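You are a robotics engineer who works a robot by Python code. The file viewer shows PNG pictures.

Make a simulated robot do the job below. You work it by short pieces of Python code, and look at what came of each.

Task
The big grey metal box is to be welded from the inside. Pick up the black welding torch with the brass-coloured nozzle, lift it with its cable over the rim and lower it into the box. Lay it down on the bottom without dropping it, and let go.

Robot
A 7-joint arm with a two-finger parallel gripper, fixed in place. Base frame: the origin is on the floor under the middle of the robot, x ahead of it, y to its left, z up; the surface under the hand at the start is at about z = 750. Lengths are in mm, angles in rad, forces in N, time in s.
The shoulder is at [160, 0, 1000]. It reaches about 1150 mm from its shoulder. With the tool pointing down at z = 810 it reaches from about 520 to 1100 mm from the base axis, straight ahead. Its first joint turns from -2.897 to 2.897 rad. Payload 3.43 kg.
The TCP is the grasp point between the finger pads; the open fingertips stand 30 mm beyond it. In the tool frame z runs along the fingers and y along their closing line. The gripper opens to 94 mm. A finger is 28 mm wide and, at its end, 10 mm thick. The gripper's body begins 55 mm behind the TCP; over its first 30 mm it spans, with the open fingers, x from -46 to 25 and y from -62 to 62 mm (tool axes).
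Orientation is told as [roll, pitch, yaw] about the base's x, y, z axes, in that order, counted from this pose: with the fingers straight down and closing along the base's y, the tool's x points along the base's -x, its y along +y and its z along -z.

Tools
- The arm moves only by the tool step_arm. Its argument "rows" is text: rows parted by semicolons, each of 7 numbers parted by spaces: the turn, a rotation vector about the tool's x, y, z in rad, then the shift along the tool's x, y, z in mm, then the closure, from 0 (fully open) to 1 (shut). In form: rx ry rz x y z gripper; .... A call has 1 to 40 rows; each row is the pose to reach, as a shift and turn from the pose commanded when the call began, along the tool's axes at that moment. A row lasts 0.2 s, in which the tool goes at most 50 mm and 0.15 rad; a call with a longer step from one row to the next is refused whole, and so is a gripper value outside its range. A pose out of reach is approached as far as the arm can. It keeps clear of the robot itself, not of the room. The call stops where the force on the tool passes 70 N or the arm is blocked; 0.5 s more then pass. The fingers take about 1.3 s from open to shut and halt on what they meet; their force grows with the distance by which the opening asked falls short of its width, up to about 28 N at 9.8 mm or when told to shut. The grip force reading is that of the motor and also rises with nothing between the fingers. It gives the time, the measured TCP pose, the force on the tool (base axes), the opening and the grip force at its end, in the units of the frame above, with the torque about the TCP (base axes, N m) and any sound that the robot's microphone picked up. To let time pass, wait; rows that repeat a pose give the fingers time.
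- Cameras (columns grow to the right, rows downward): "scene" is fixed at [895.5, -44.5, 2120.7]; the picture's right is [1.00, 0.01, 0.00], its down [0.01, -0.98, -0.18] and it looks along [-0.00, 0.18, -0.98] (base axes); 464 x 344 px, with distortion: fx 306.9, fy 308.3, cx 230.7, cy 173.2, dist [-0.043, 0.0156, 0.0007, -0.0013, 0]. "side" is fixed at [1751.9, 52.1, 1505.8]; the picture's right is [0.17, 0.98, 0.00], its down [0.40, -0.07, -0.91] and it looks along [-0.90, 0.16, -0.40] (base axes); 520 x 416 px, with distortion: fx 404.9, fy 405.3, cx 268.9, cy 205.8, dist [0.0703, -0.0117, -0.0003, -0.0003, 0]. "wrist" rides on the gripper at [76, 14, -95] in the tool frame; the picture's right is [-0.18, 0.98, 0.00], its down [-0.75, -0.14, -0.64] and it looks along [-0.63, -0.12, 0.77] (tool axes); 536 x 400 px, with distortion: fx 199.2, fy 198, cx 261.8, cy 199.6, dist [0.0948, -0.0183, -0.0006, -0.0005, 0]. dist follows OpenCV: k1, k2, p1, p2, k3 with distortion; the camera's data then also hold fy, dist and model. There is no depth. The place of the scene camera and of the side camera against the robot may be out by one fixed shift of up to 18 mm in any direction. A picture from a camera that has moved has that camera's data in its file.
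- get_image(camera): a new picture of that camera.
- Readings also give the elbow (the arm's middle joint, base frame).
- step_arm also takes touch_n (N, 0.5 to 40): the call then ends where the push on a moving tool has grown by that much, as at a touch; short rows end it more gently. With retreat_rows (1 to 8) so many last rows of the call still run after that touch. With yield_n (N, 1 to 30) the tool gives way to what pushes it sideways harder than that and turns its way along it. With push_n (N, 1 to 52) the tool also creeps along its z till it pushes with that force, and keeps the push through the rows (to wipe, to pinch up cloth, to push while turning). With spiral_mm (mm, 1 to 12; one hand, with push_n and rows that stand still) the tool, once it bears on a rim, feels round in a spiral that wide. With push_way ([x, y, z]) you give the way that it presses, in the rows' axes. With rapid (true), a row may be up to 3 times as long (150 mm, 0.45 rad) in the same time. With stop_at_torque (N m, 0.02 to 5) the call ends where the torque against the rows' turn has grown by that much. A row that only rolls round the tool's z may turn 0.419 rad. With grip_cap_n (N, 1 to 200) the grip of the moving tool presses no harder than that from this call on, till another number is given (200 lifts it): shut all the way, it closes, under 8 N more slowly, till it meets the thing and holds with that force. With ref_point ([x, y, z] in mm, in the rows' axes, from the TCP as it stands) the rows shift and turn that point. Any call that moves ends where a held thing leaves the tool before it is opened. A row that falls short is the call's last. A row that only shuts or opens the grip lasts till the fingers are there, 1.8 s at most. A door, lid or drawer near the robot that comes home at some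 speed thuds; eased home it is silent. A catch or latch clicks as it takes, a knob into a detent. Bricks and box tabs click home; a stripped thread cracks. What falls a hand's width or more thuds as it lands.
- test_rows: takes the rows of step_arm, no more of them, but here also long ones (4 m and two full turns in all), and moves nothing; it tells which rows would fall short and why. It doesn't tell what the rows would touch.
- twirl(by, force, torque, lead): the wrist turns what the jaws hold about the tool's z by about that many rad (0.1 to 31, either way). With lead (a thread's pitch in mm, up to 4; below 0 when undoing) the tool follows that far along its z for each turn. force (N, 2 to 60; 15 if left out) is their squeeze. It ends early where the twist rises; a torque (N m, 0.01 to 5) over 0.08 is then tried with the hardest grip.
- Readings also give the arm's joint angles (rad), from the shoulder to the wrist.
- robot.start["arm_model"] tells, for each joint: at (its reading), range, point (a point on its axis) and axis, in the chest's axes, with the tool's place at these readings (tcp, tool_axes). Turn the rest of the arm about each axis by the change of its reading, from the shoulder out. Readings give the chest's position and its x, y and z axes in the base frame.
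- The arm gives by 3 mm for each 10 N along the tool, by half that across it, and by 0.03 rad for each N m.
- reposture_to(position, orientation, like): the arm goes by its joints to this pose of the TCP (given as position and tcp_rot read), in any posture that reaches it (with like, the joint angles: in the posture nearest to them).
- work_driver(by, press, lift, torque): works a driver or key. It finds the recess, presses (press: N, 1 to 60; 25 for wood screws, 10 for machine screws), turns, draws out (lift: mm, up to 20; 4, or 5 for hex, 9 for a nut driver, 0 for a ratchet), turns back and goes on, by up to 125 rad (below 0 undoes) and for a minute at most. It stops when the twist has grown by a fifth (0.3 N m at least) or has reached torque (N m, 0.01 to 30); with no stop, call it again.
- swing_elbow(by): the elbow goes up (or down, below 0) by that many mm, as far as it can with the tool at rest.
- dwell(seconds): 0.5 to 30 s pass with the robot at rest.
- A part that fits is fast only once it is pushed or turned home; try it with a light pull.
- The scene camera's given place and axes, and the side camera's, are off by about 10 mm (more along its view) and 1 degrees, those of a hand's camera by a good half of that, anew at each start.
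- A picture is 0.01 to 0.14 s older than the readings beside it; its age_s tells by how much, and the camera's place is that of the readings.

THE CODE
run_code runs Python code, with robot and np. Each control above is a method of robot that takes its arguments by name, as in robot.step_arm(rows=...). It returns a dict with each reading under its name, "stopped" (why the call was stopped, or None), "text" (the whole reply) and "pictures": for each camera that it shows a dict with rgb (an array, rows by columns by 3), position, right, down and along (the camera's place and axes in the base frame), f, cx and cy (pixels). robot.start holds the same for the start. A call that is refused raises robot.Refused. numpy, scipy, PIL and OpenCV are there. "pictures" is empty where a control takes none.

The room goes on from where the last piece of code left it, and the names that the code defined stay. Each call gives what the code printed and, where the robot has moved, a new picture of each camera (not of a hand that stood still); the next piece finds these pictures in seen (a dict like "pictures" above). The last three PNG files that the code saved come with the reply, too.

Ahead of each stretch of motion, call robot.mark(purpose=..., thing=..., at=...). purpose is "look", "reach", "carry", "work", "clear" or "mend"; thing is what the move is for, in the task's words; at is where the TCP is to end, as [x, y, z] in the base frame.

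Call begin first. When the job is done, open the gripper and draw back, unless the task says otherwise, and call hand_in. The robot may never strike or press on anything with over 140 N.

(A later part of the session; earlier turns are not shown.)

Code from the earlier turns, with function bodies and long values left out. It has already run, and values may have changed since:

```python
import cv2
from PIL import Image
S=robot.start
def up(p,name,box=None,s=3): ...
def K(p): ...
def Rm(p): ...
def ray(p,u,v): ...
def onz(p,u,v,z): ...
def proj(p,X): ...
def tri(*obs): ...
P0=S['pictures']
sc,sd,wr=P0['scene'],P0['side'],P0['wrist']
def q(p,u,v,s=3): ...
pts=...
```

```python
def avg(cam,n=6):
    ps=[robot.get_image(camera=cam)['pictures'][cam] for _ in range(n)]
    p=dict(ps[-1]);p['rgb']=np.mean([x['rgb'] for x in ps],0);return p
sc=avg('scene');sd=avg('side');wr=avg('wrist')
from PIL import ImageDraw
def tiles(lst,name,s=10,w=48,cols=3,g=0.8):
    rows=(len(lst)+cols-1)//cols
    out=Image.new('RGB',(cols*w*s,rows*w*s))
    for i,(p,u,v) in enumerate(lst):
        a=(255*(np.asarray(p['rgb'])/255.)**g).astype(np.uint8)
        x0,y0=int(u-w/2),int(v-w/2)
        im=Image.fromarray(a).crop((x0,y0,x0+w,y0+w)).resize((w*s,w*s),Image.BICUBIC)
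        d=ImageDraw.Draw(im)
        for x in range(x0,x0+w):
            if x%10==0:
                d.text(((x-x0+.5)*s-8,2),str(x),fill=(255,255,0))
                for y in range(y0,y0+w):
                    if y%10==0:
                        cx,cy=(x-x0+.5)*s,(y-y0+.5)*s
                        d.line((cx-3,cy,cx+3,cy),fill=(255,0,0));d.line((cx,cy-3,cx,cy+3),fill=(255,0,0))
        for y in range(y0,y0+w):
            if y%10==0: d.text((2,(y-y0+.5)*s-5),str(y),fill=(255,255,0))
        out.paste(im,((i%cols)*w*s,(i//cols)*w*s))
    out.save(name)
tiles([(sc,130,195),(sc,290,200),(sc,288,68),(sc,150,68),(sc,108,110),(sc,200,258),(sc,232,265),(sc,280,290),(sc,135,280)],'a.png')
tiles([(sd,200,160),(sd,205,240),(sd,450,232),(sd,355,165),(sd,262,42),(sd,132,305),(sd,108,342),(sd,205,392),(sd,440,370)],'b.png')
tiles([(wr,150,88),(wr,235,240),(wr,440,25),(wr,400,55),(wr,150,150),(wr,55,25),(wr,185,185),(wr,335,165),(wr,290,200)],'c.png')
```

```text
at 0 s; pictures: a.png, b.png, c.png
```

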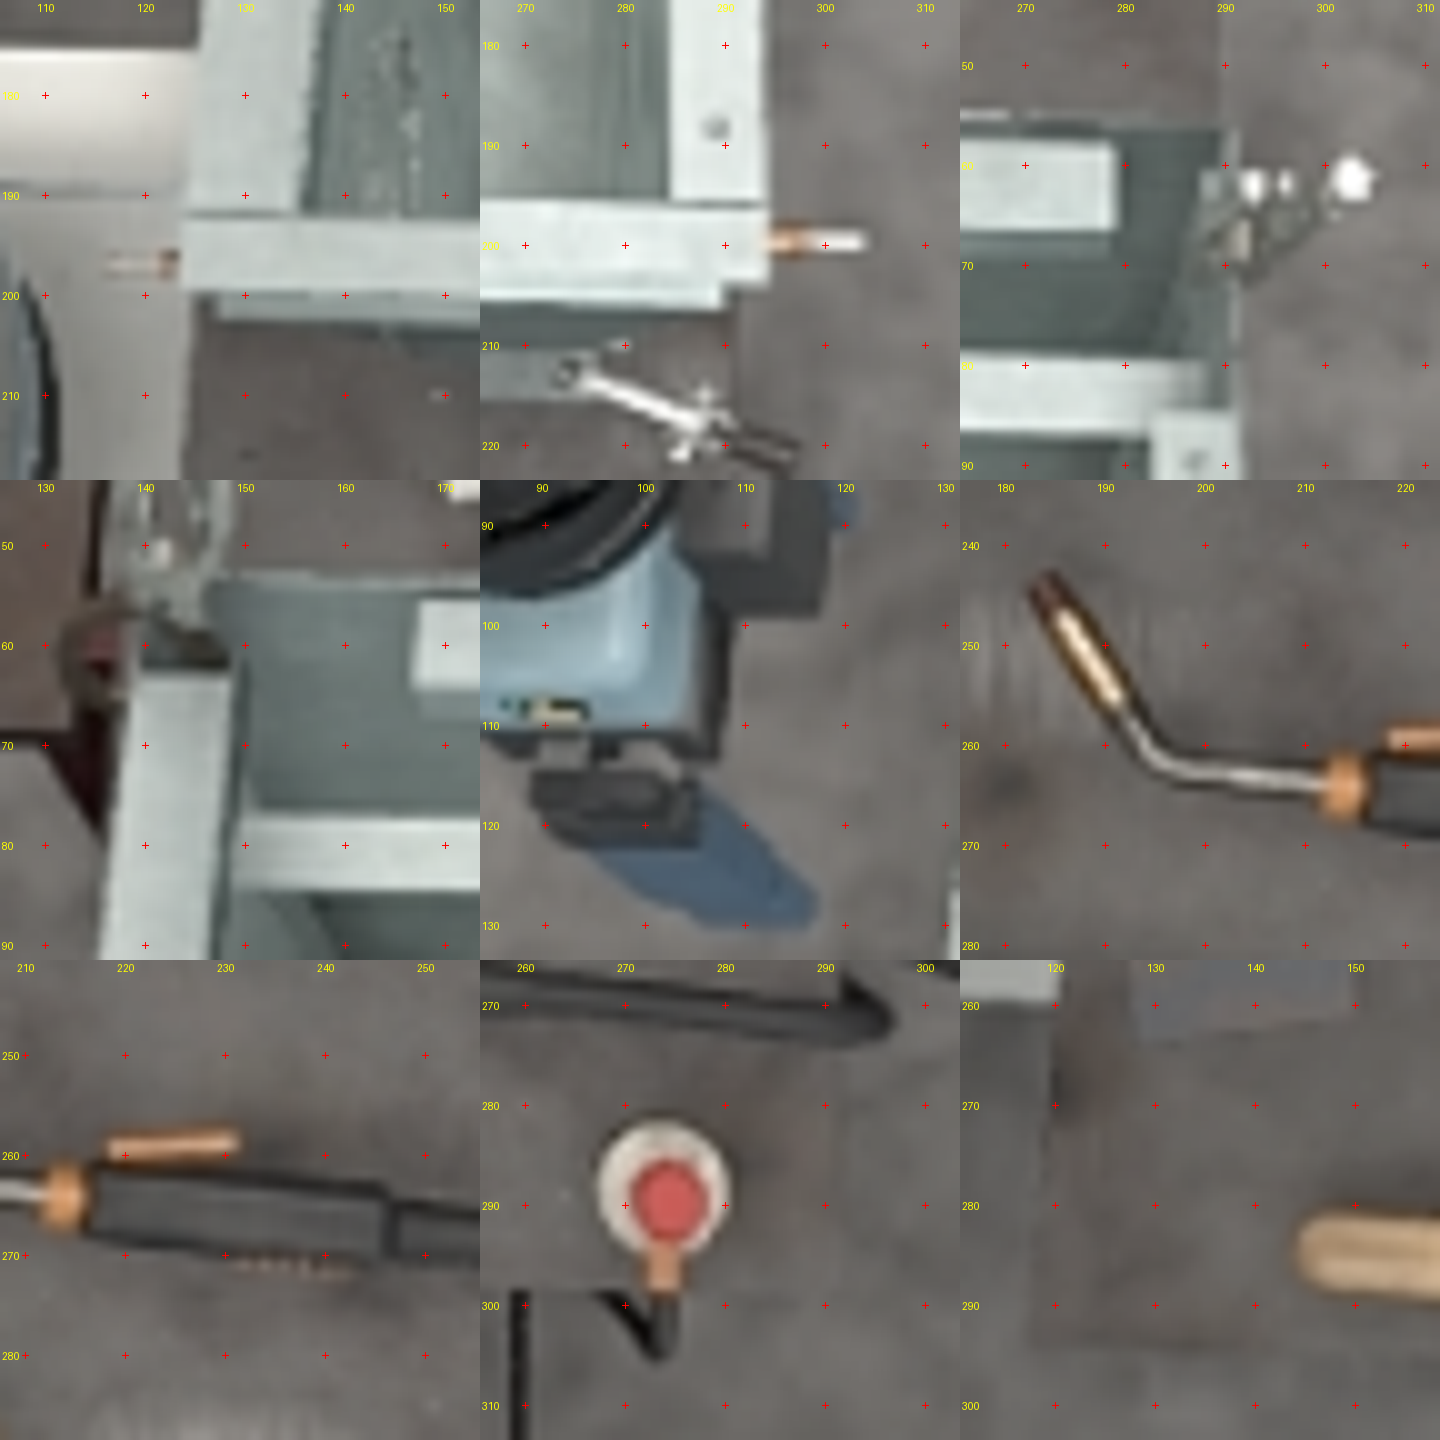

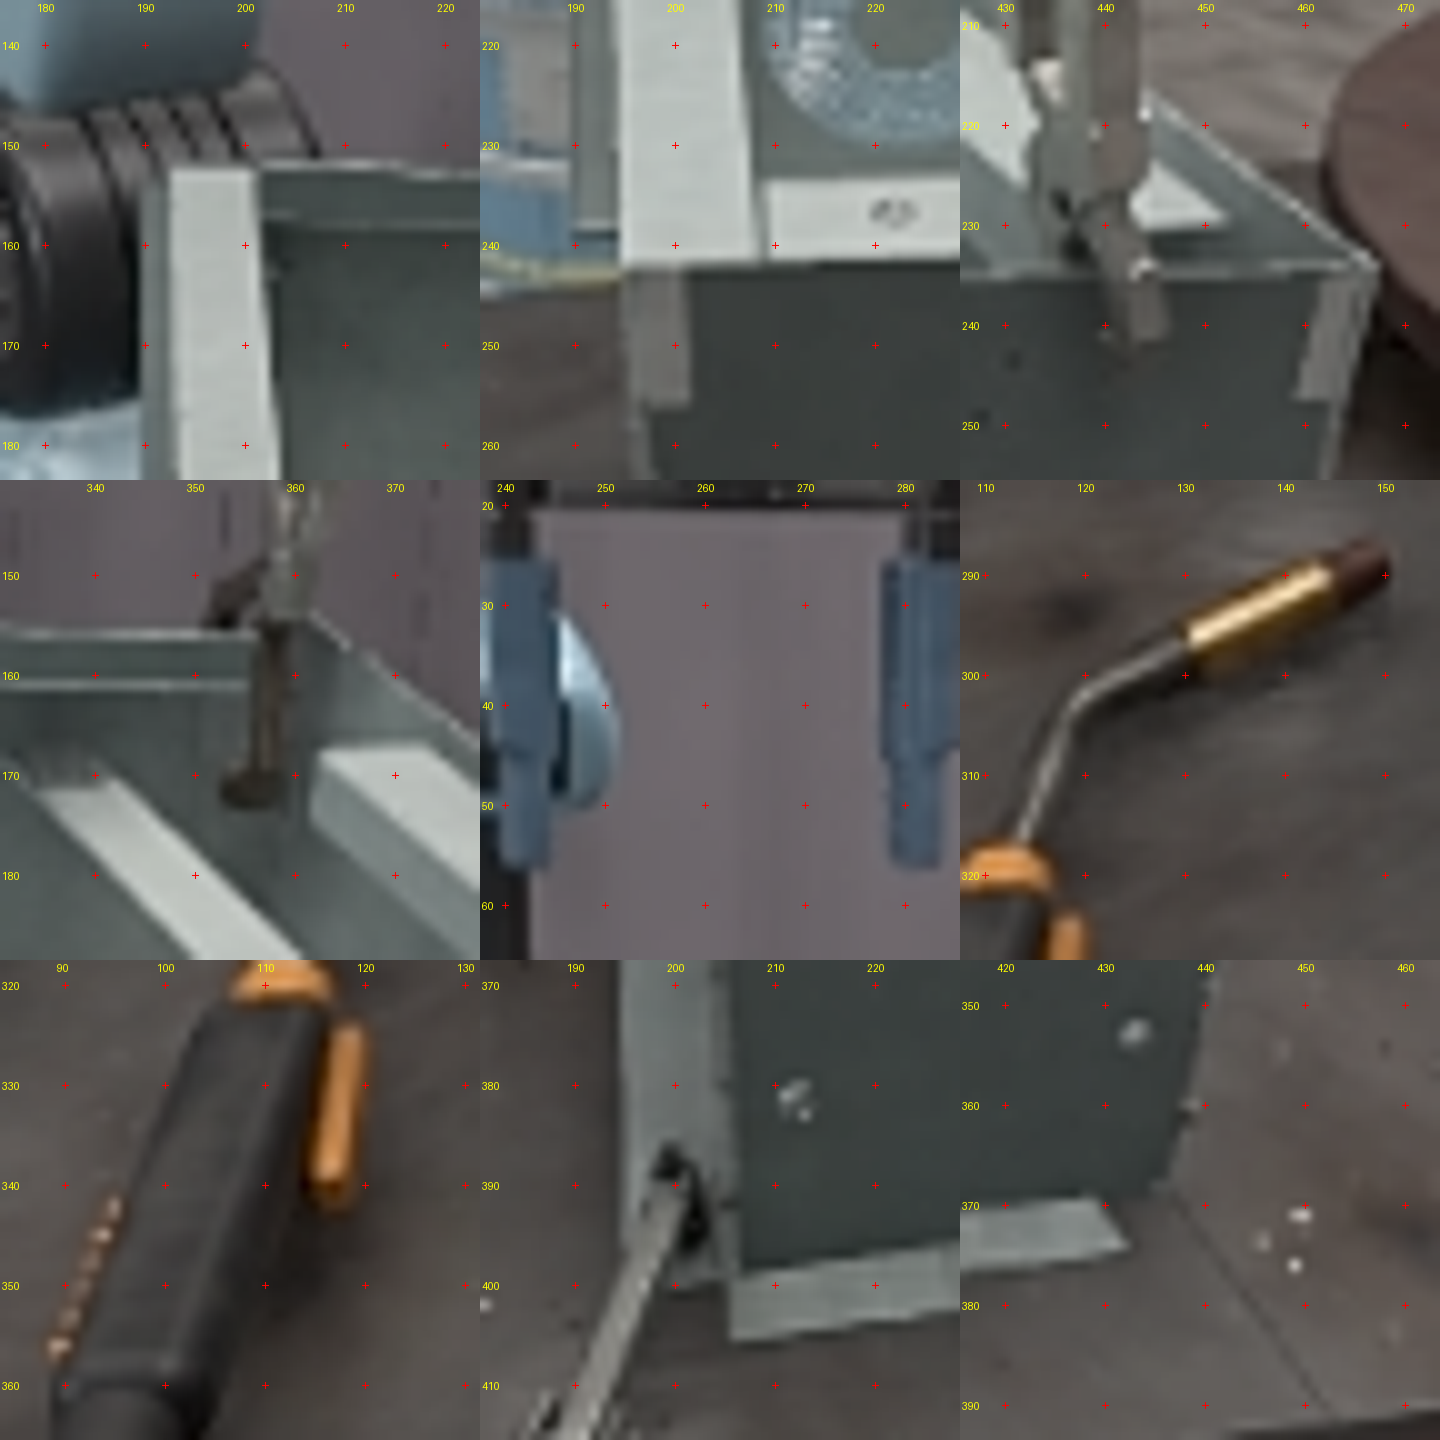

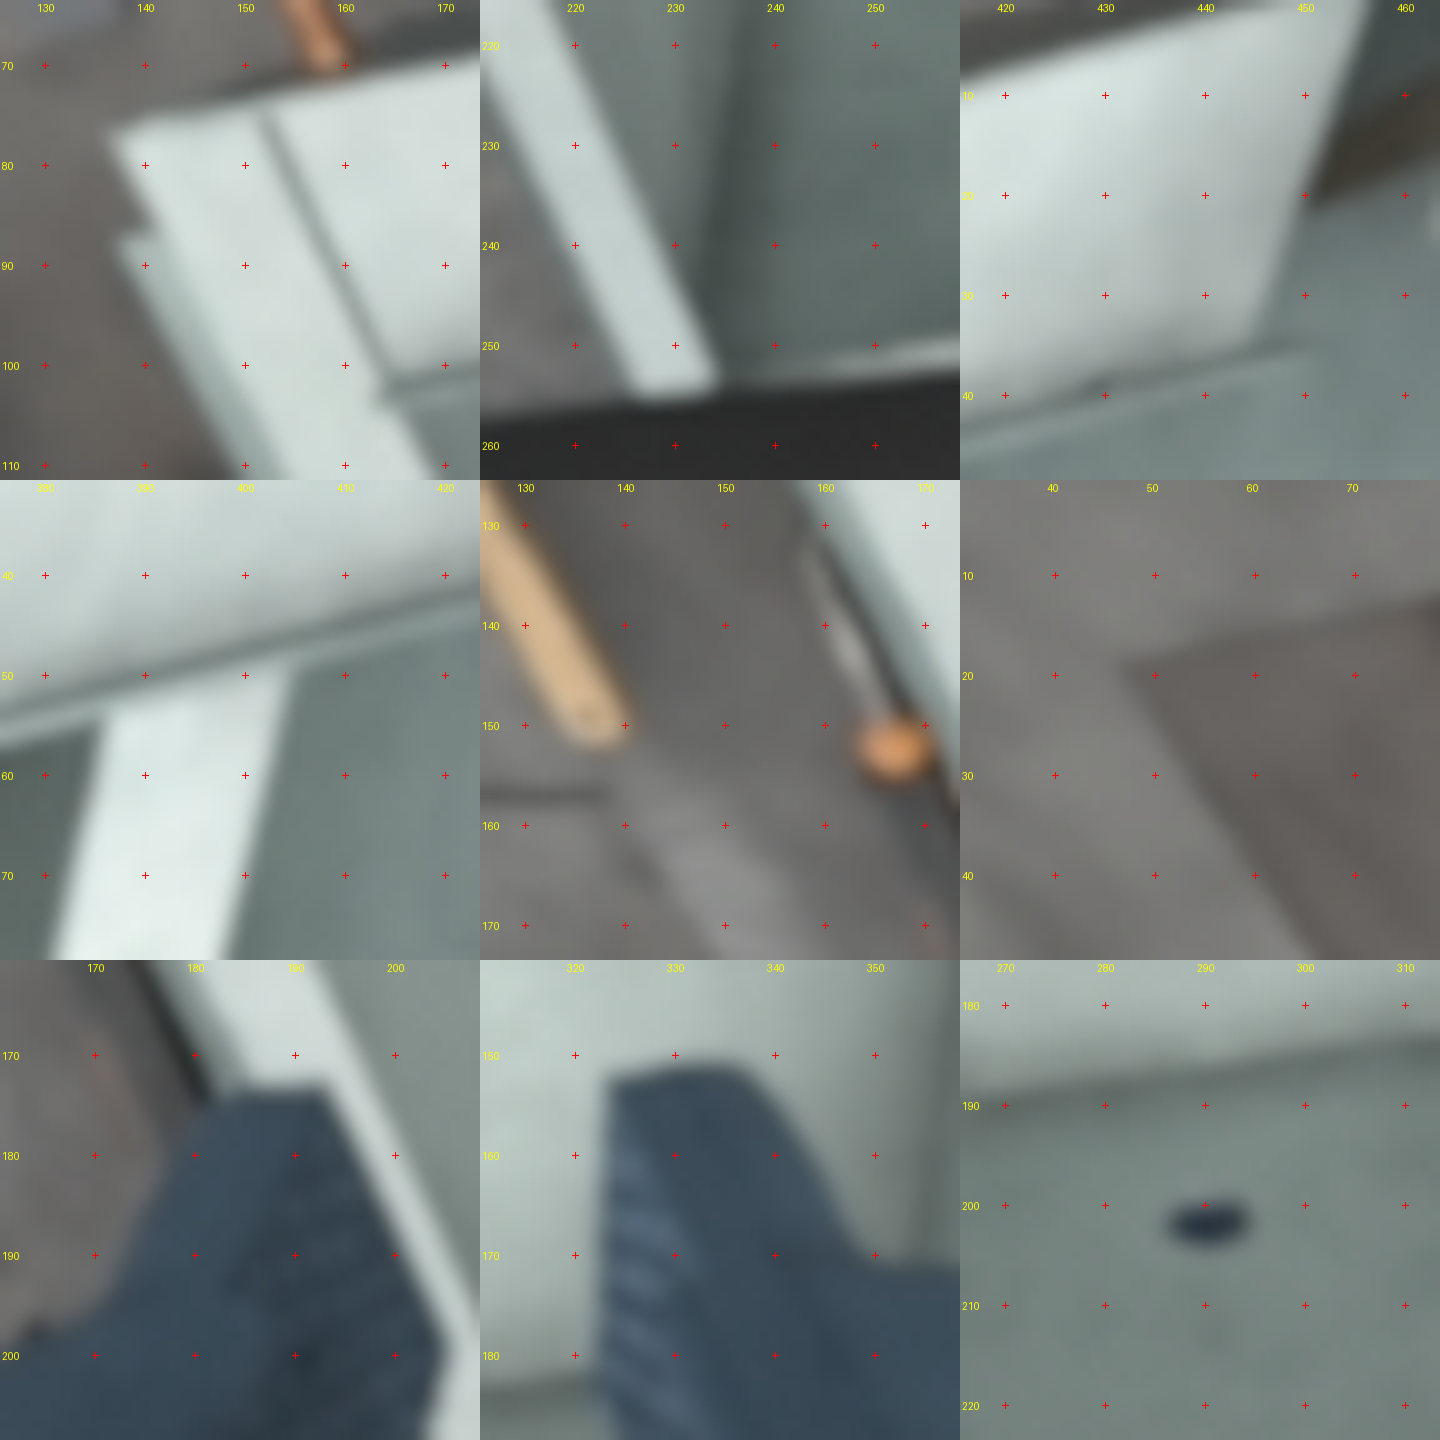

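```python
from scipy.optimize import least_squares
from scipy.spatial.transform import Rotation as Rot, Slerp
def corr(p,d):
    # d: shift in camera axes, rotation in camera axes
    R=Rm(p); U,_,V=np.linalg.svd(R); R=U@V
    R2=Rot.from_rotvec(d[3:]).as_matrix()@R
    o=dict(p);o['position']=np.array(p['position'])+R.T@d[:3];o['right'],o['down'],o['along']=R2;return o
views={'sc':(sc,0),'sd':(sd,1),'w0':(wr,2)}
OB={
'rNR':{'sc':(123.5,199.3),'sd':(192.6,152.4),'w0':(136.2,77)},
'rNRi':{'sc':(124.2,192.2),'sd':(200.8,152.4),'w0':(151,74.3)},
'rFR':{'sc':(294.4,203.8),'sd':(194.7,241.8)},
'rFRi':{'sc':(284.5,195.5),'sd':(209.2,233.5)},
'rivet':{'sc':(289,188.3),'sd':(221.8,236.7)},
'rFL':{'sc':(290.8,56.2),'sd':(466.8,234)},
'ribN':{'sc':(166.7,64.2),'sd':(362.3,167.5),'w0':(425.7,79.5)},
'ribN2':{'sc':(167.4,55.5),'sd':(373,167),'w0':(448,75.7)},
'ribF':{'sc':(278.8,58.2),'sd':(452.3,229.6)},
'nflL':{'sc':(139.3,62.8),'w0':(456.6,-1.5)},
'nflLi':{'sc':(148.7,63),'w0':(444.8,34.6)},
'nflRi':{'sc':(135.4,191.6),'w0':(164.6,101.3)},
'collar':{'sc':(213.8,264.2),'sd':(111.8,320.5),'w0':(167,152.4)},
'bend':{'sc':(195.3,261.7),'sd':(119.3,303)},
'tip':{'sc':(183.4,243.6),'sd':(149.6,288.3)},
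'trigend':{'sc':(231.3,258.6),'sd':(116.3,340.3)},
'hend':{'sc':(246.3,267.2),'sd':(96,358.7)},
'tcorner':{'sc':(117.4,293.7),'sd':(91.3,253),'w0':(46,18.6)},
'brush':{'sc':(203.7,288.7),'sd':(73.1,310.2),'w0':(136.3,149)},
'red':{'sc':(274.4,289.4),'sd':(35.2,404.6)},
'fR':{'sc':(113,128.3),'sd':(242,56.1)},
'fL':{'sd':(281,56.0)},
'hole':{'sd':(316.8,342.9),'w0':(290.3,201.8)},
'bFR':{'sd':(206,399)},'bFL':{'sd':(436,368)},
'sdr':{'sc':(211.7,30),'sd':(483,274.7),'w0':(486.3,76.3)},
'spark':{'sc':(265.9,230),'sd':(153.7,380.9)},
}
known={'fR':([601.8,177.2,1416],2),'fL':([601.8,281.2,1416],2)}
zk={'tcorner':(750,3),'bFR':(751,3),'bFL':(751,3)}
def BA():
    names=list(OB);X0=[]
    for n in names:
        o=[(views[k][0],*uv) for k,uv in OB[n].items()]
        X0.append(known[n][0] if n in known else (tri(*o)[0] if len(o)>1 else onz(*o[0],750)))
    sig=np.array([[14,14,18,.017,.017,.017]]*2+[[5,5,7,.01,.01,.01]])
    def f(x):
        D=x[:18].reshape(3,6);X=dict(zip(names,x[18:].reshape(-1,3)))
        C={k:corr(p,D[i]) for k,(p,i) in views.items()}
        r=list((D/sig).ravel())
        for k in C:
            ns=[n for n in names if k in OB[n]]
            r+=list(((proj(C[k],[X[n] for n in ns])-np.array([OB[n][k] for n in ns]))/0.6).ravel())
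        for n,(v,s) in known.items(): r+=list((X[n]-v)/s)
        for n,(v,s) in zk.items(): r.append((X[n][2]-v)/s)
        r+=[(X['rNR'][2]-X['rFR'][2])/2,(X['bFR'][2]-X['bFL'][2]),(X['bFR'][2]-1-X['tcorner'][2])]
        r+=list((X['rFR']-X['bFR'])[:2]/3)+list((X['rFL']-X['bFL'])[:2]/3)
        return np.array(r)
    s=least_squares(f,np.r_[np.zeros(18),np.ravel(X0)],loss='soft_l1',x_scale='jac')
    D=s.x[:18].reshape(3,6);X=dict(zip(names,s.x[18:].reshape(-1,3)))
    C={k:corr(p,D[i]) for k,(p,i) in views.items()}
    print(D.round(3))
    for n in names: print(n,X[n].round(1),{k:(proj(C[k],X[n])[0]-uv).round(1).tolist() for k,uv in OB[n].items()})
    return D,X,C
np.set_printoptions(suppress=True,linewidth=160)
D,X,C=BA()
print('floor cable',[onz(C['sc'],u/3,v/3,8).round() for u,v in[(880,790),(1020,830),(1120,920),(1105,1030)]])
print('wr cable',[onz(C['w0'],u/3,v/3,8).round() for u,v in[(475,565),(420,538),(350,580),(410,598)]])
print('floor',[onz(C['sc'],u/3,v/3,752).round() for u,v in[(487,287),(832,292),(465,575),(836,585)]],onz(C['w0'],722/3,581/3,752))
print('table edge',onz(C['sc'],291.5,298.5,750),onz(C['sc'],291.5,210,750))
print(proj(C['w0'],[[601.8-14,229.2-47,1416],[601.8-14,229.2+47,1416],[601.8+14,229.2-47,1416],[601.8+14,229.2+47,1416]]))
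```

```text
[[  2.086   9.142 -20.172   0.004   0.001   0.009]
 [ -9.908   6.968  -3.486   0.007  -0.006   0.004]
 [  1.136  -3.634 -11.613  -0.      0.      0.008]]
rNR [ 545.8   25.5 1140.9] {'sc': [-0.2, 0.3], 'sd': [-0.1, -0.1], 'w0': [0.2, 0.0]}
rNRi [ 545.9   50.4 1139.1] {'sc': [-0.1, -0.1], 'sd': [0.1, 0.2], 'w0': [-0.1, 0.1]}
rFR [1103.6   24.7 1140.8] {'sc': [-0.2, -0.2], 'sd': [-0.1, -0.0]}
rFRi [1072.4   51.6 1138.7] {'sc': [-0.0, -0.3], 'sd': [-0.2, 0.0]}
rivet [1087.6   74.4 1138. ] {'sc': [-0.0, 0.1], 'sd': [0.0, -0.0]}
rFL [1106.2  565.4 1110.9] {'sc': [-0.2, 0.1], 'sd': [-0.0, -0.1]}
ribN [ 650.4  528.9 1100. ] {'sc': [0.2, 0.2], 'sd': [-0.5, 0.2], 'w0': [0.3, 0.1]}
ribN2 [ 651.9  563.6 1100.9] {'sc': [0.4, 0.2], 'sd': [-0.1, -0.1], 'w0': [0.1, -0.1]}
ribF [1064.2  563.3 1099.2] {'sc': [-0.0, 0.0], 'sd': [0.0, -0.0]}
nflL [ 547.6  534.1 1100.7] {'sc': [-0.0, -0.2], 'w0': [-0.1, -0.0]}
nflLi [ 586.6  526.2 1113.7] {'sc': [-0.0, -0.1], 'w0': [-0.0, -0.0]}
nflRi [ 586.2   53.4 1143.2] {'sc': [0.6, -0.3], 'w0': [-0.2, -0.1]}
collar [ 829.9 -211.1  774.6] {'sc': [0.1, -0.2], 'sd': [-0.2, -0.0], 'w0': [0.0, -0.1]}
bend [ 748.9 -204.8  768.3] {'sc': [0.0, 0.2], 'sd': [0.1, -0.0]}
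tip [ 693.6 -128.   769.1] {'sc': [-0.0, -0.2], 'sd': [-0.1, 0.0]}
trigend [ 904.3 -188.   771. ] {'sc': [0.0, 0.1], 'sd': [0.1, -0.0]}
hend [ 969.1 -220.7  781.1] {'sc': [-0.0, -0.0], 'sd': [-0.0, 0.0]}
tcorner [ 413.7 -349.8  750.3] {'sc': [-0.1, 0.2], 'sd': [0.1, -0.2], 'w0': [0.1, 0.0]}
brush [ 791.3 -310.6  792.6] {'sc': [0.1, 0.1], 'sd': [0.1, 0.0], 'w0': [-0.1, 0.0]}
red [1087.5 -306.6  795.6] {'sc': [-0.0, -0.1], 'sd': [-0.0, -0.0]}
fR [ 602.2  176.8 1415.8] {'sc': [-0.1, 0.2], 'sd': [0.4, -0.1]}
fL [ 601.9  281.7 1415.5] {'sd': [-0.1, -0.1]}
hole [1105.5  266.5  871.3] {'sd': [-0.0, 0.0], 'w0': [0.1, 0.0]}
bFR [1101.9   24.7  751.5] {'sd': [0.0, 0.2]}
bFL [1104.6  564.7  751.5] {'sd': [0.1, 0.1]}
sdr [782.1 916.4 761.5] {'sc': [-0.2, -0.7], 'sd': [0.0, -0.0], 'w0': [-0.3, -0.0]}
spark [1053.6  -85.5  774.6] {'sc': [0.1, 5.3], 'sd': [0.3, -0.0]}
floor cable [array([1327., -283.,    8.]), array([1641., -365.,    8.]), array([1860., -555.,    8.]), array([1816., -782.,    8.])]
wr cable [array([1474., -925.,    8.]), array([ 1353., -1031.,     8.]), array([ 1465., -1328.,     8.]), array([ 1564., -1193.,     8.])]
floor [array([556., 561., 752.]), array([1110.,  564.,  752.]), array([551.,  97., 752.]), array([1113.,   94.,  752.])] [1111.37436323   26.81957142  752.        ]
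table edge [1168.14229596 -351.78384136  750.        ] [1171.46706482   27.67496962  750.        ]
[[193.94222794 172.40861697]
 [320.59342223 152.44525895]
 [207.20823839 200.159119  ]
 [320.1418943  184.43843932]]
at 0 s; pictures: none, as the robot has not moved
```

```python
print('bar',tri((C['sc'],149.5,84.5),(C['sd'],333.7,171.5)),tri((C['sc'],150,77.3),(C['sd'],342,170.7)))
for z in(1060,1080,1090,1100,1110):
    print(z,onz(C['sc'],160,84.5,z).round(),onz(C['sc'],275,86.6,z).round(),onz(C['sd'],350,188,z).round(),onz(C['sd'],1170/3,688/3,z).round(),onz(C['w0'],381,77,z).round())
AM=S['arm_model'];CH=np.array(S['chest position']);CA=np.array(S['chest axes']).T
def fk(qq):
    Ts=[];R=np.eye(3);t=np.zeros(3)
    for i in range(7):
        a=np.array(AM['axis'][i]);a=a/np.linalg.norm(a);p=np.array(AM['point'][i])
        Ri=Rot.from_rotvec(a*(qq[i]-AM['at'][i])).as_matrix()
        t=t+R@(p-Ri@p);R=R@Ri;Ts.append((R,t))
    P=[CH+CA@(Ts[i][0]@np.array(AM['point'][i])+Ts[i][1]) for i in range(7)]
    A=[CA@Ts[i][0]@np.array(AM['axis'][i]) for i in range(7)]
    return P,A,CH+CA@(R@np.array(AM['tcp'])+t),CA@R@np.array(AM['tool_axes']).T
R0=np.diag([-1.,1,-1])
def RT(rpy): return Rot.from_euler('xyz',rpy).as_matrix()@R0
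def ik(p,R,q3=0.,q0=None):
    q0=np.array(q0 if q0 is not None else [-0.3,0.8,0,1.4,0,0.9,0.3])
    def f(x):
        _,_,t,Rr=fk(x);return np.r_[t-p,300*Rot.from_matrix(Rr@R.T).as_rotvec(),300*(x[2]-q3)]
    s=least_squares(f,q0);return s.x,s.cost
def edge(a,b): return np.linspace(a,b,60)
RIM={'near':np.r_[edge([546,25,1141],[546,565,1112]),edge([590,25,1141],[590,565,1112])],
'right':np.r_[edge([546,52,1141],[1104,52,1141]),edge([546,12,1141],[1104,12,1141])],
'far':edge([1072,25,1141],[1072,565,1112]),'bar':edge([546,458,1105],[1104,458,1105])}
def segd(a,b,Q):
    t=np.clip((Q-a)@(b-a)/((b-a)@(b-a)),0,1);return np.linalg.norm(Q-(a+np.outer(t,b-a)),axis=1).min()
def clear(qq):
    P,A,t,R=fk(qq)
    segs={'upper':(P[1],P[1]+A[2]*470),'elbow':(P[3]-A[3]*70,P[3]+A[3]*70),'fore':(P[5]-A[4]*400,P[5]),'wrist':(P[5]-A[5]*60,P[5]+A[5]*60),'hand':(P[5],t)}
    return {k:min((round(segd(*s,Q)),n) for n,Q in RIM.items()) for k,s in segs.items()}
for pitch in(0,0.2,-0.2):
  for x in(800,840,880,920):
    for y in(200,260):
        qq,c=ik(np.array([x,y,784]),RT([0,pitch,0]));print(pitch,x,y,round(c,2),qq.round(2),clear(qq))
qq,c=ik(np.array([940,-220,783]),RT([0,0,-0.07]));print(qq.round(2),c,clear(qq))
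print([onz(C['sc'],u,v,775).round(1) for u,v in[(217,261),(217,268),(246,263.3),(246,270.8),(231,262),(231,270),(231.7,258.6),(231,271),(242,271.8)]])
up(sd,'a.png',(150,0,300,200),6);up(sc,'b.png',(0,10,150,250),5)
```

```text
bar (array([ 582.3,  464.6, 1067.6]), [0.7, 0.7]) (array([ 582.4,  492.6, 1068.8]), [0.2, 0.2])
1060 [ 620.  468. 1060.] [1055.  469. 1060.] [ 708.  474. 1060.] [ 972.  473. 1060.] [ 639.  468. 1060.]
1080 [ 625.  458. 1080.] [1052.  459. 1080.] [ 756.  454. 1080.] [1008.  453. 1080.] [ 634.  459. 1080.]
1090 [ 628.  454. 1090.] [1050.  454. 1090.] [ 779.  444. 1090.] [1026.  443. 1090.] [ 631.  454. 1090.]
1100 [ 630.  449. 1100.] [1049.  449. 1100.] [ 803.  434. 1100.] [1044.  434. 1100.] [ 629.  449. 1100.]
1110 [ 633.  444. 1110.] [1048.  445. 1110.] [ 827.  425. 1110.] [1061.  424. 1110.] [ 626.  445. 1110.]
0 800 200 0.0 [-0.3   0.78  0.    1.75 -0.    0.62  0.3 ] {'upper': (186, 'near'), 'elbow': (184, 'right'), 'fore': (93, 'near'), 'wrist': (177, 'right'), 'hand': (212, 'right')}
0 800 260 0.0 [-0.39  0.8   0.    1.69 -0.    0.65  0.39] {'upper': (183, 'near'), 'elbow': (176, 'near'), 'fore': (89, 'near'), 'wrist': (184, 'bar'), 'hand': (229, 'bar')}
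0 840 200 0.0 [-0.29  0.83 -0.    1.63 -0.    0.68  0.29] {'upper': (166, 'near'), 'elbow': (164, 'right'), 'fore': (108, 'near'), 'wrist': (177, 'right'), 'hand': (212, 'right')}
0 840 260 0.0 [-0.37  0.86 -0.    1.57 -0.    0.72  0.37] {'upper': (162, 'near'), 'elbow': (155, 'right'), 'fore': (103, 'near'), 'wrist': (183, 'bar'), 'hand': (229, 'bar')}
0 880 200 0.0 [-0.27  0.89  0.    1.5  -0.    0.75  0.27] {'upper': (144, 'near'), 'elbow': (140, 'right'), 'fore': (106, 'right'), 'wrist': (177, 'right'), 'hand': (212, 'right')}
0 880 260 0.0 [-0.35  0.92  0.    1.44 -0.    0.79  0.35] {'upper': (138, 'near'), 'elbow': (131, 'near'), 'fore': (111, 'near'), 'wrist': (183, 'bar'), 'hand': (230, 'bar')}
0 920 200 0.0 [-0.26  0.95 -0.    1.36 -0.    0.83  0.26] {'upper': (118, 'near'), 'elbow': (114, 'right'), 'fore': (102, 'right'), 'wrist': (177, 'right'), 'hand': (208, 'far')}
0 920 260 0.0 [-0.33  0.98 -0.    1.29 -0.    0.87  0.33] {'upper': (111, 'near'), 'elbow': (103, 'near'), 'fore': (112, 'near'), 'wrist': (183, 'bar'), 'hand': (206, 'far')}
0.2 800 200 0.0 [-0.29  0.84 -0.    1.63  0.07  0.87  0.23] {'upper': (164, 'near'), 'elbow': (161, 'right'), 'fore': (107, 'near'), 'wrist': (182, 'right'), 'hand': (215, 'right')}
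0.2 800 260 0.0 [-0.37  0.86  0.    1.56  0.09  0.9   0.3 ] {'upper': (159, 'near'), 'elbow': (152, 'right'), 'fore': (102, 'near'), 'wrist': (183, 'bar'), 'hand': (232, 'bar')}
0.2 840 200 0.0 [-0.27  0.89 -0.    1.5   0.07  0.94  0.23] {'upper': (141, 'near'), 'elbow': (138, 'right'), 'fore': (106, 'right'), 'wrist': (182, 'right'), 'hand': (215, 'right')}
0.2 840 260 0.0 [-0.35  0.92 -0.    1.43  0.08  0.98  0.29] {'upper': (135, 'near'), 'elbow': (128, 'near'), 'fore': (110, 'near'), 'wrist': (183, 'bar'), 'hand': (232, 'bar')}
0.2 880 200 0.0 [-0.26  0.96  0.    1.36  0.06  1.02  0.22] {'upper': (116, 'near'), 'elbow': (111, 'right'), 'fore': (101, 'right'), 'wrist': (182, 'right'), 'hand': (211, 'far')}
0.2 880 260 0.0 [-0.33  0.99 -0.    1.29  0.07  1.06  0.29] {'upper': (109, 'near'), 'elbow': (100, 'near'), 'fore': (111, 'near'), 'wrist': (183, 'bar'), 'hand': (208, 'far')}
0.2 920 200 0.0 [-0.25  1.03 -0.    1.2   0.05  1.11  0.22] {'upper': (86, 'near'), 'elbow': (79, 'right'), 'fore': (94, 'right'), 'wrist': (181, 'far'), 'hand': (184, 'far')}
0.2 920 260 0.0 [-0.31  1.06 -0.    1.12  0.07  1.15  0.28] {'upper': (77, 'near'), 'elbow': (67, 'right'), 'fore': (101, 'near'), 'wrist': (177, 'far'), 'hand': (181, 'far')}
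-0.2 800 200 0.0 [-0.32  0.74 -0.    1.86 -0.18  0.36  0.49] {'upper': (202, 'right'), 'elbow': (200, 'right'), 'fore': (73, 'near'), 'wrist': (178, 'right'), 'hand': (215, 'right')}
-0.2 800 260 0.0 [-0.41  0.76 -0.    1.8  -0.2   0.4   0.59] {'upper': (200, 'near'), 'elbow': (193, 'near'), 'fore': (70, 'near'), 'wrist': (195, 'bar'), 'hand': (222, 'near')}
-0.2 840 200 0.0 [-0.3   0.78  0.    1.75 -0.15  0.42  0.43] {'upper': (184, 'near'), 'elbow': (182, 'right'), 'fore': (92, 'near'), 'wrist': (178, 'right'), 'hand': (215, 'right')}
-0.2 840 260 0.0 [-0.39  0.81  0.    1.69 -0.17  0.46  0.53] {'upper': (181, 'near'), 'elbow': (174, 'near'), 'fore': (88, 'near'), 'wrist': (193, 'bar'), 'hand': (232, 'bar')}
-0.2 880 200 0.0 [-0.29  0.83  0.    1.63 -0.12  0.49  0.39] {'upper': (164, 'near'), 'elbow': (162, 'right'), 'fore': (106, 'near'), 'wrist': (178, 'right'), 'hand': (215, 'right')}
-0.2 880 260 0.0 [-0.37  0.86 -0.    1.57 -0.14  0.53  0.48] {'upper': (160, 'near'), 'elbow': (153, 'right'), 'fore': (102, 'near'), 'wrist': (192, 'bar'), 'hand': (232, 'bar')}
-0.2 920 200 0.0 [-0.27  0.89 -0.    1.5  -0.1   0.56  0.35] {'upper': (142, 'near'), 'elbow': (139, 'right'), 'fore': (106, 'right'), 'wrist': (178, 'right'), 'hand': (215, 'right')}
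-0.2 920 260 0.0 [-0.35  0.92  0.    1.44 -0.12  0.6   0.44] {'upper': (136, 'near'), 'elbow': (129, 'near'), 'fore': (110, 'near'), 'wrist': (191, 'bar'), 'hand': (232, 'bar')}
[ 0.27  1.    0.    1.26 -0.    0.88 -0.2 ] 5.459162851362388e-26 {'upper': (142, 'right'), 'elbow': (114, 'right'), 'fore': (172, 'right'), 'wrist': (232, 'right'), 'hand': (278, 'right')}
[array([ 842.8, -198.4,  775. ]), array([ 843.7, -227.5,  775. ]), array([ 967.9, -205.4,  775. ]), array([ 968.4, -236.5,  775. ]), array([ 903.2, -201.3,  775. ]), array([ 904. , -234.5,  775. ]), array([ 905.9, -187.1,  775. ]), array([ 904. , -238.6,  775. ]), array([ 951.3, -241. ,  775. ])]
at 0 s; pictures: a.png, b.png
```

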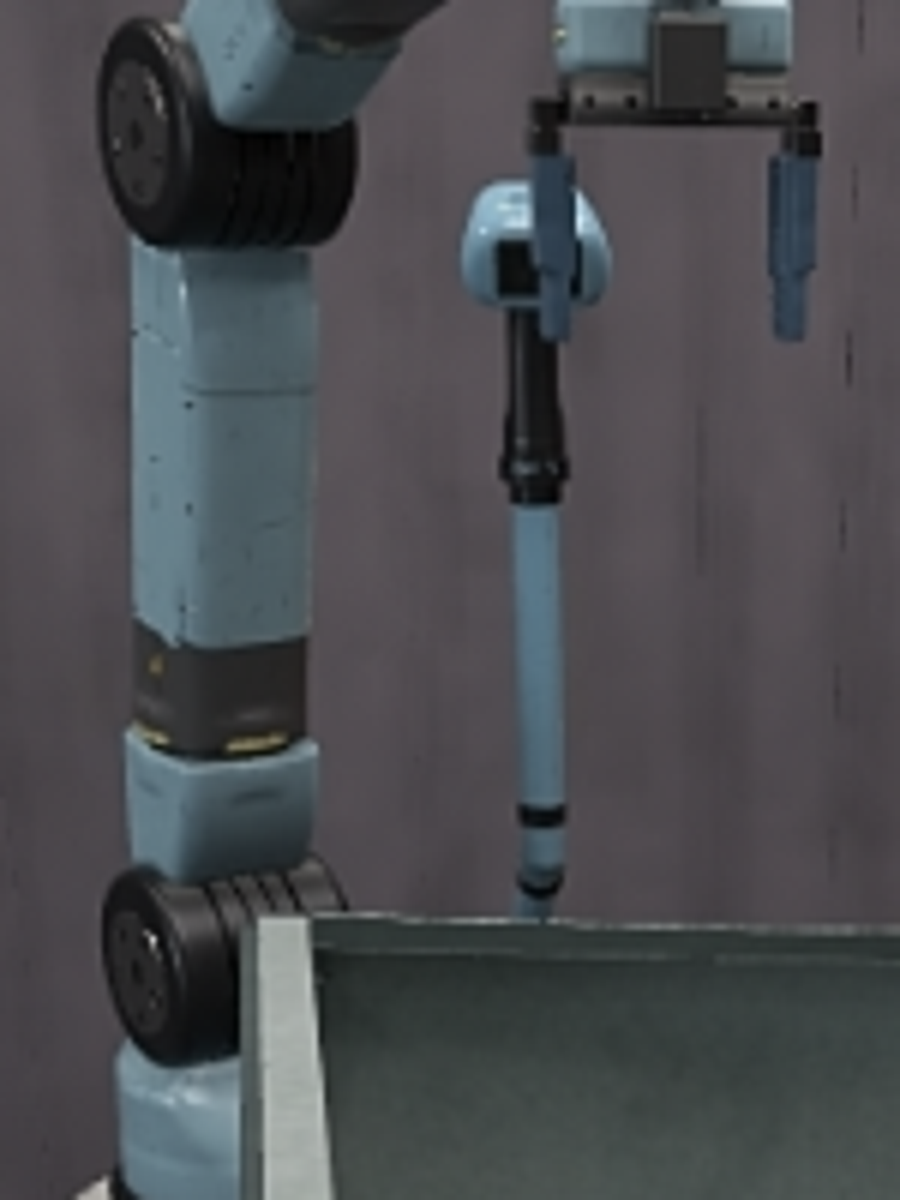

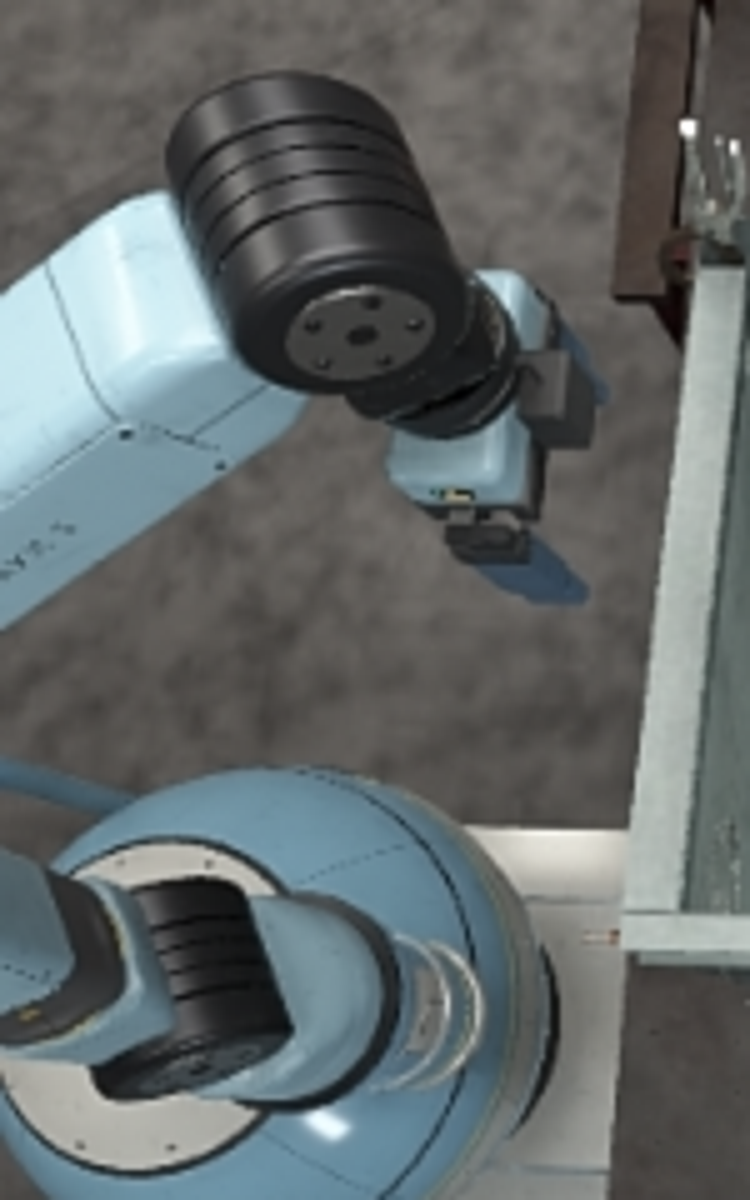

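```python
from scipy.interpolate import BSpline
cmd={'p':np.array(S['position'],float),'R':RT([0,0,0]),'g':0.}
def curve(W,n=400):
    W=np.array(W,float);k=min(3,len(W)-1)
    t=np.r_[[0]*k,np.linspace(0,1,len(W)-k+1),[1]*k]
    Q=BSpline(t,W,k)(np.linspace(0,1,n));s=np.r_[0,np.cumsum(np.linalg.norm(np.diff(Q,axis=0),axis=1))];return Q,s
def plan(W,R1=None,g1=None,step=45,ramp=3,rot=(0,1)):
    Q,s=curve([cmd['p']]+list(W));R1=cmd['R'] if R1 is None else R1;g1=cmd['g'] if g1 is None else g1
    n=2
    while True:
        v=np.array([min(1,(i+1)/(ramp+1),(n-i)/(ramp+1)) for i in range(n)])
        if v.sum()*step>=s[-1]:break
        n+=1
    fr=np.cumsum(v)/v.sum();sl=Slerp([0,1],Rot.from_matrix([cmd['R'],R1]));out=[]
    for f in fr:
        p=np.array([np.interp(f*s[-1],s,Q[:,j]) for j in range(3)]);a=np.clip((f-rot[0])/(rot[1]-rot[0]),0,1);a=a*a*(3-2*a)
        out.append((p,sl(a).as_matrix(),cmd['g']+(g1-cmd['g'])*min(f,1)))
    return out
def rows(pl):
    return '; '.join(' '.join('%.4f'%x for x in np.r_[Rot.from_matrix(cmd['R'].T@R).as_rotvec(),cmd['R'].T@(p-cmd['p']),np.clip(g,0,1)]) for p,R,g in pl)
def go(pl,**kw):
    global last
    last=r=robot.step_arm(rows=rows(pl),**kw)
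    cmd['p'],cmd['R'],cmd['g']=pl[-1]
    if r['stopped']: cmd['p']=np.array(r['position'],float);cmd['R']=RT(r['tcp_rot'])
    print(r['text']);print('clear',clear(r['joint angles']));return r
pl=plan([[780,-30,1420],[935,-225,1300],[940,-219,1080],[940,-219,880]],RT([0,0,-0.064]),0.2)
print(len(pl))
for p,R,g in pl[::3]:
    qq,c=ik(p,R);print(p.round(),min(clear(qq).values()))
t=robot.test_rows(rows=rows(pl));print(t['text'])
```

```text
25
[ 608.  220. 1445.] (315, 'near')
[ 663.  141. 1435.] (307, 'right')
[ 737.   37. 1414.] (273, 'right')
[ 810.  -64. 1377.] (248, 'right')
[ 878. -151. 1310.] (235, 'right')
[ 922. -203. 1202.] (223, 'right')
[ 937. -217. 1074.] (204, 'right')
[ 940. -219.  945.] (174, 'right')
[ 940. -219.  880.] (152, 'right')
every row is in reach
at 0 s; pictures: scene, wrist, side
```

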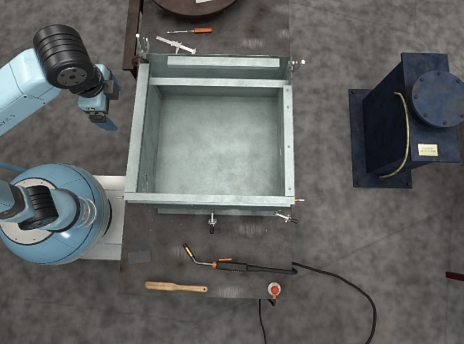

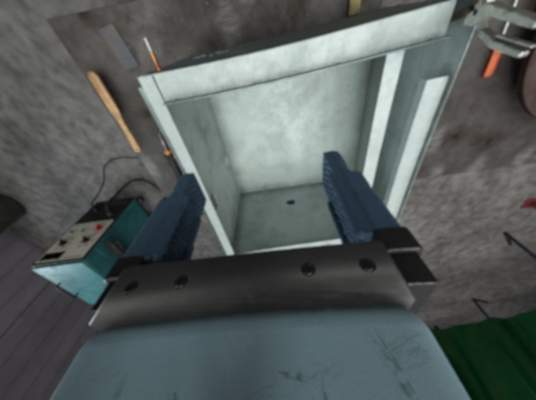

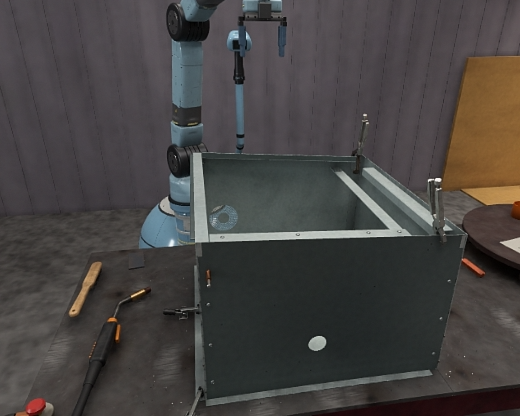

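```python
pl=plan([[780,-30,1420],[935,-225,1300],[940,-219,1080],[940,-219,890]],RT([0,0,-0.064]),0.2)
robot.mark(purpose='reach',thing='black welding torch',at=[940,-219,785])
r1=go(pl)
w1=avg('wrist');sc1=avg('scene');sd1=avg('side')
up(w1,'a.png');up(sd1,'b.png',(20,200,220,416),6)
```

```text
t: 6.0
position: [937.3, -221.8, 890.6]
tcp_rot: [-0.003, -0.001, -0.062]
wrist_force: [-0.5, -0.1, 0.0]
ft_torque: [0.05, 0.02, -0.01]
grip_width: 76.6
grasp_force: 0.1
joint angles: [0.175, 0.874, -0.185, 1.246, 0.162, 1.03, -0.312]
elbow: [560.9, -80.2, 1286.1]
joints allow a turn about the tool's z of: [3.84, -3.316]
chest position: [161.1, -0.5, 998.2]
chest axes: [[1.0, 0.0, -0.0009], [0.0, 1.0, 0.0], [0.0009, 0.0, 1.0]]
clear {'upper': (156, 'right'), 'elbow': (139, 'right'), 'fore': (176, 'right'), 'wrist': (183, 'right'), 'hand': (237, 'right')}
at 6 s; pictures: scene, wrist, side, a.png, b.png
```

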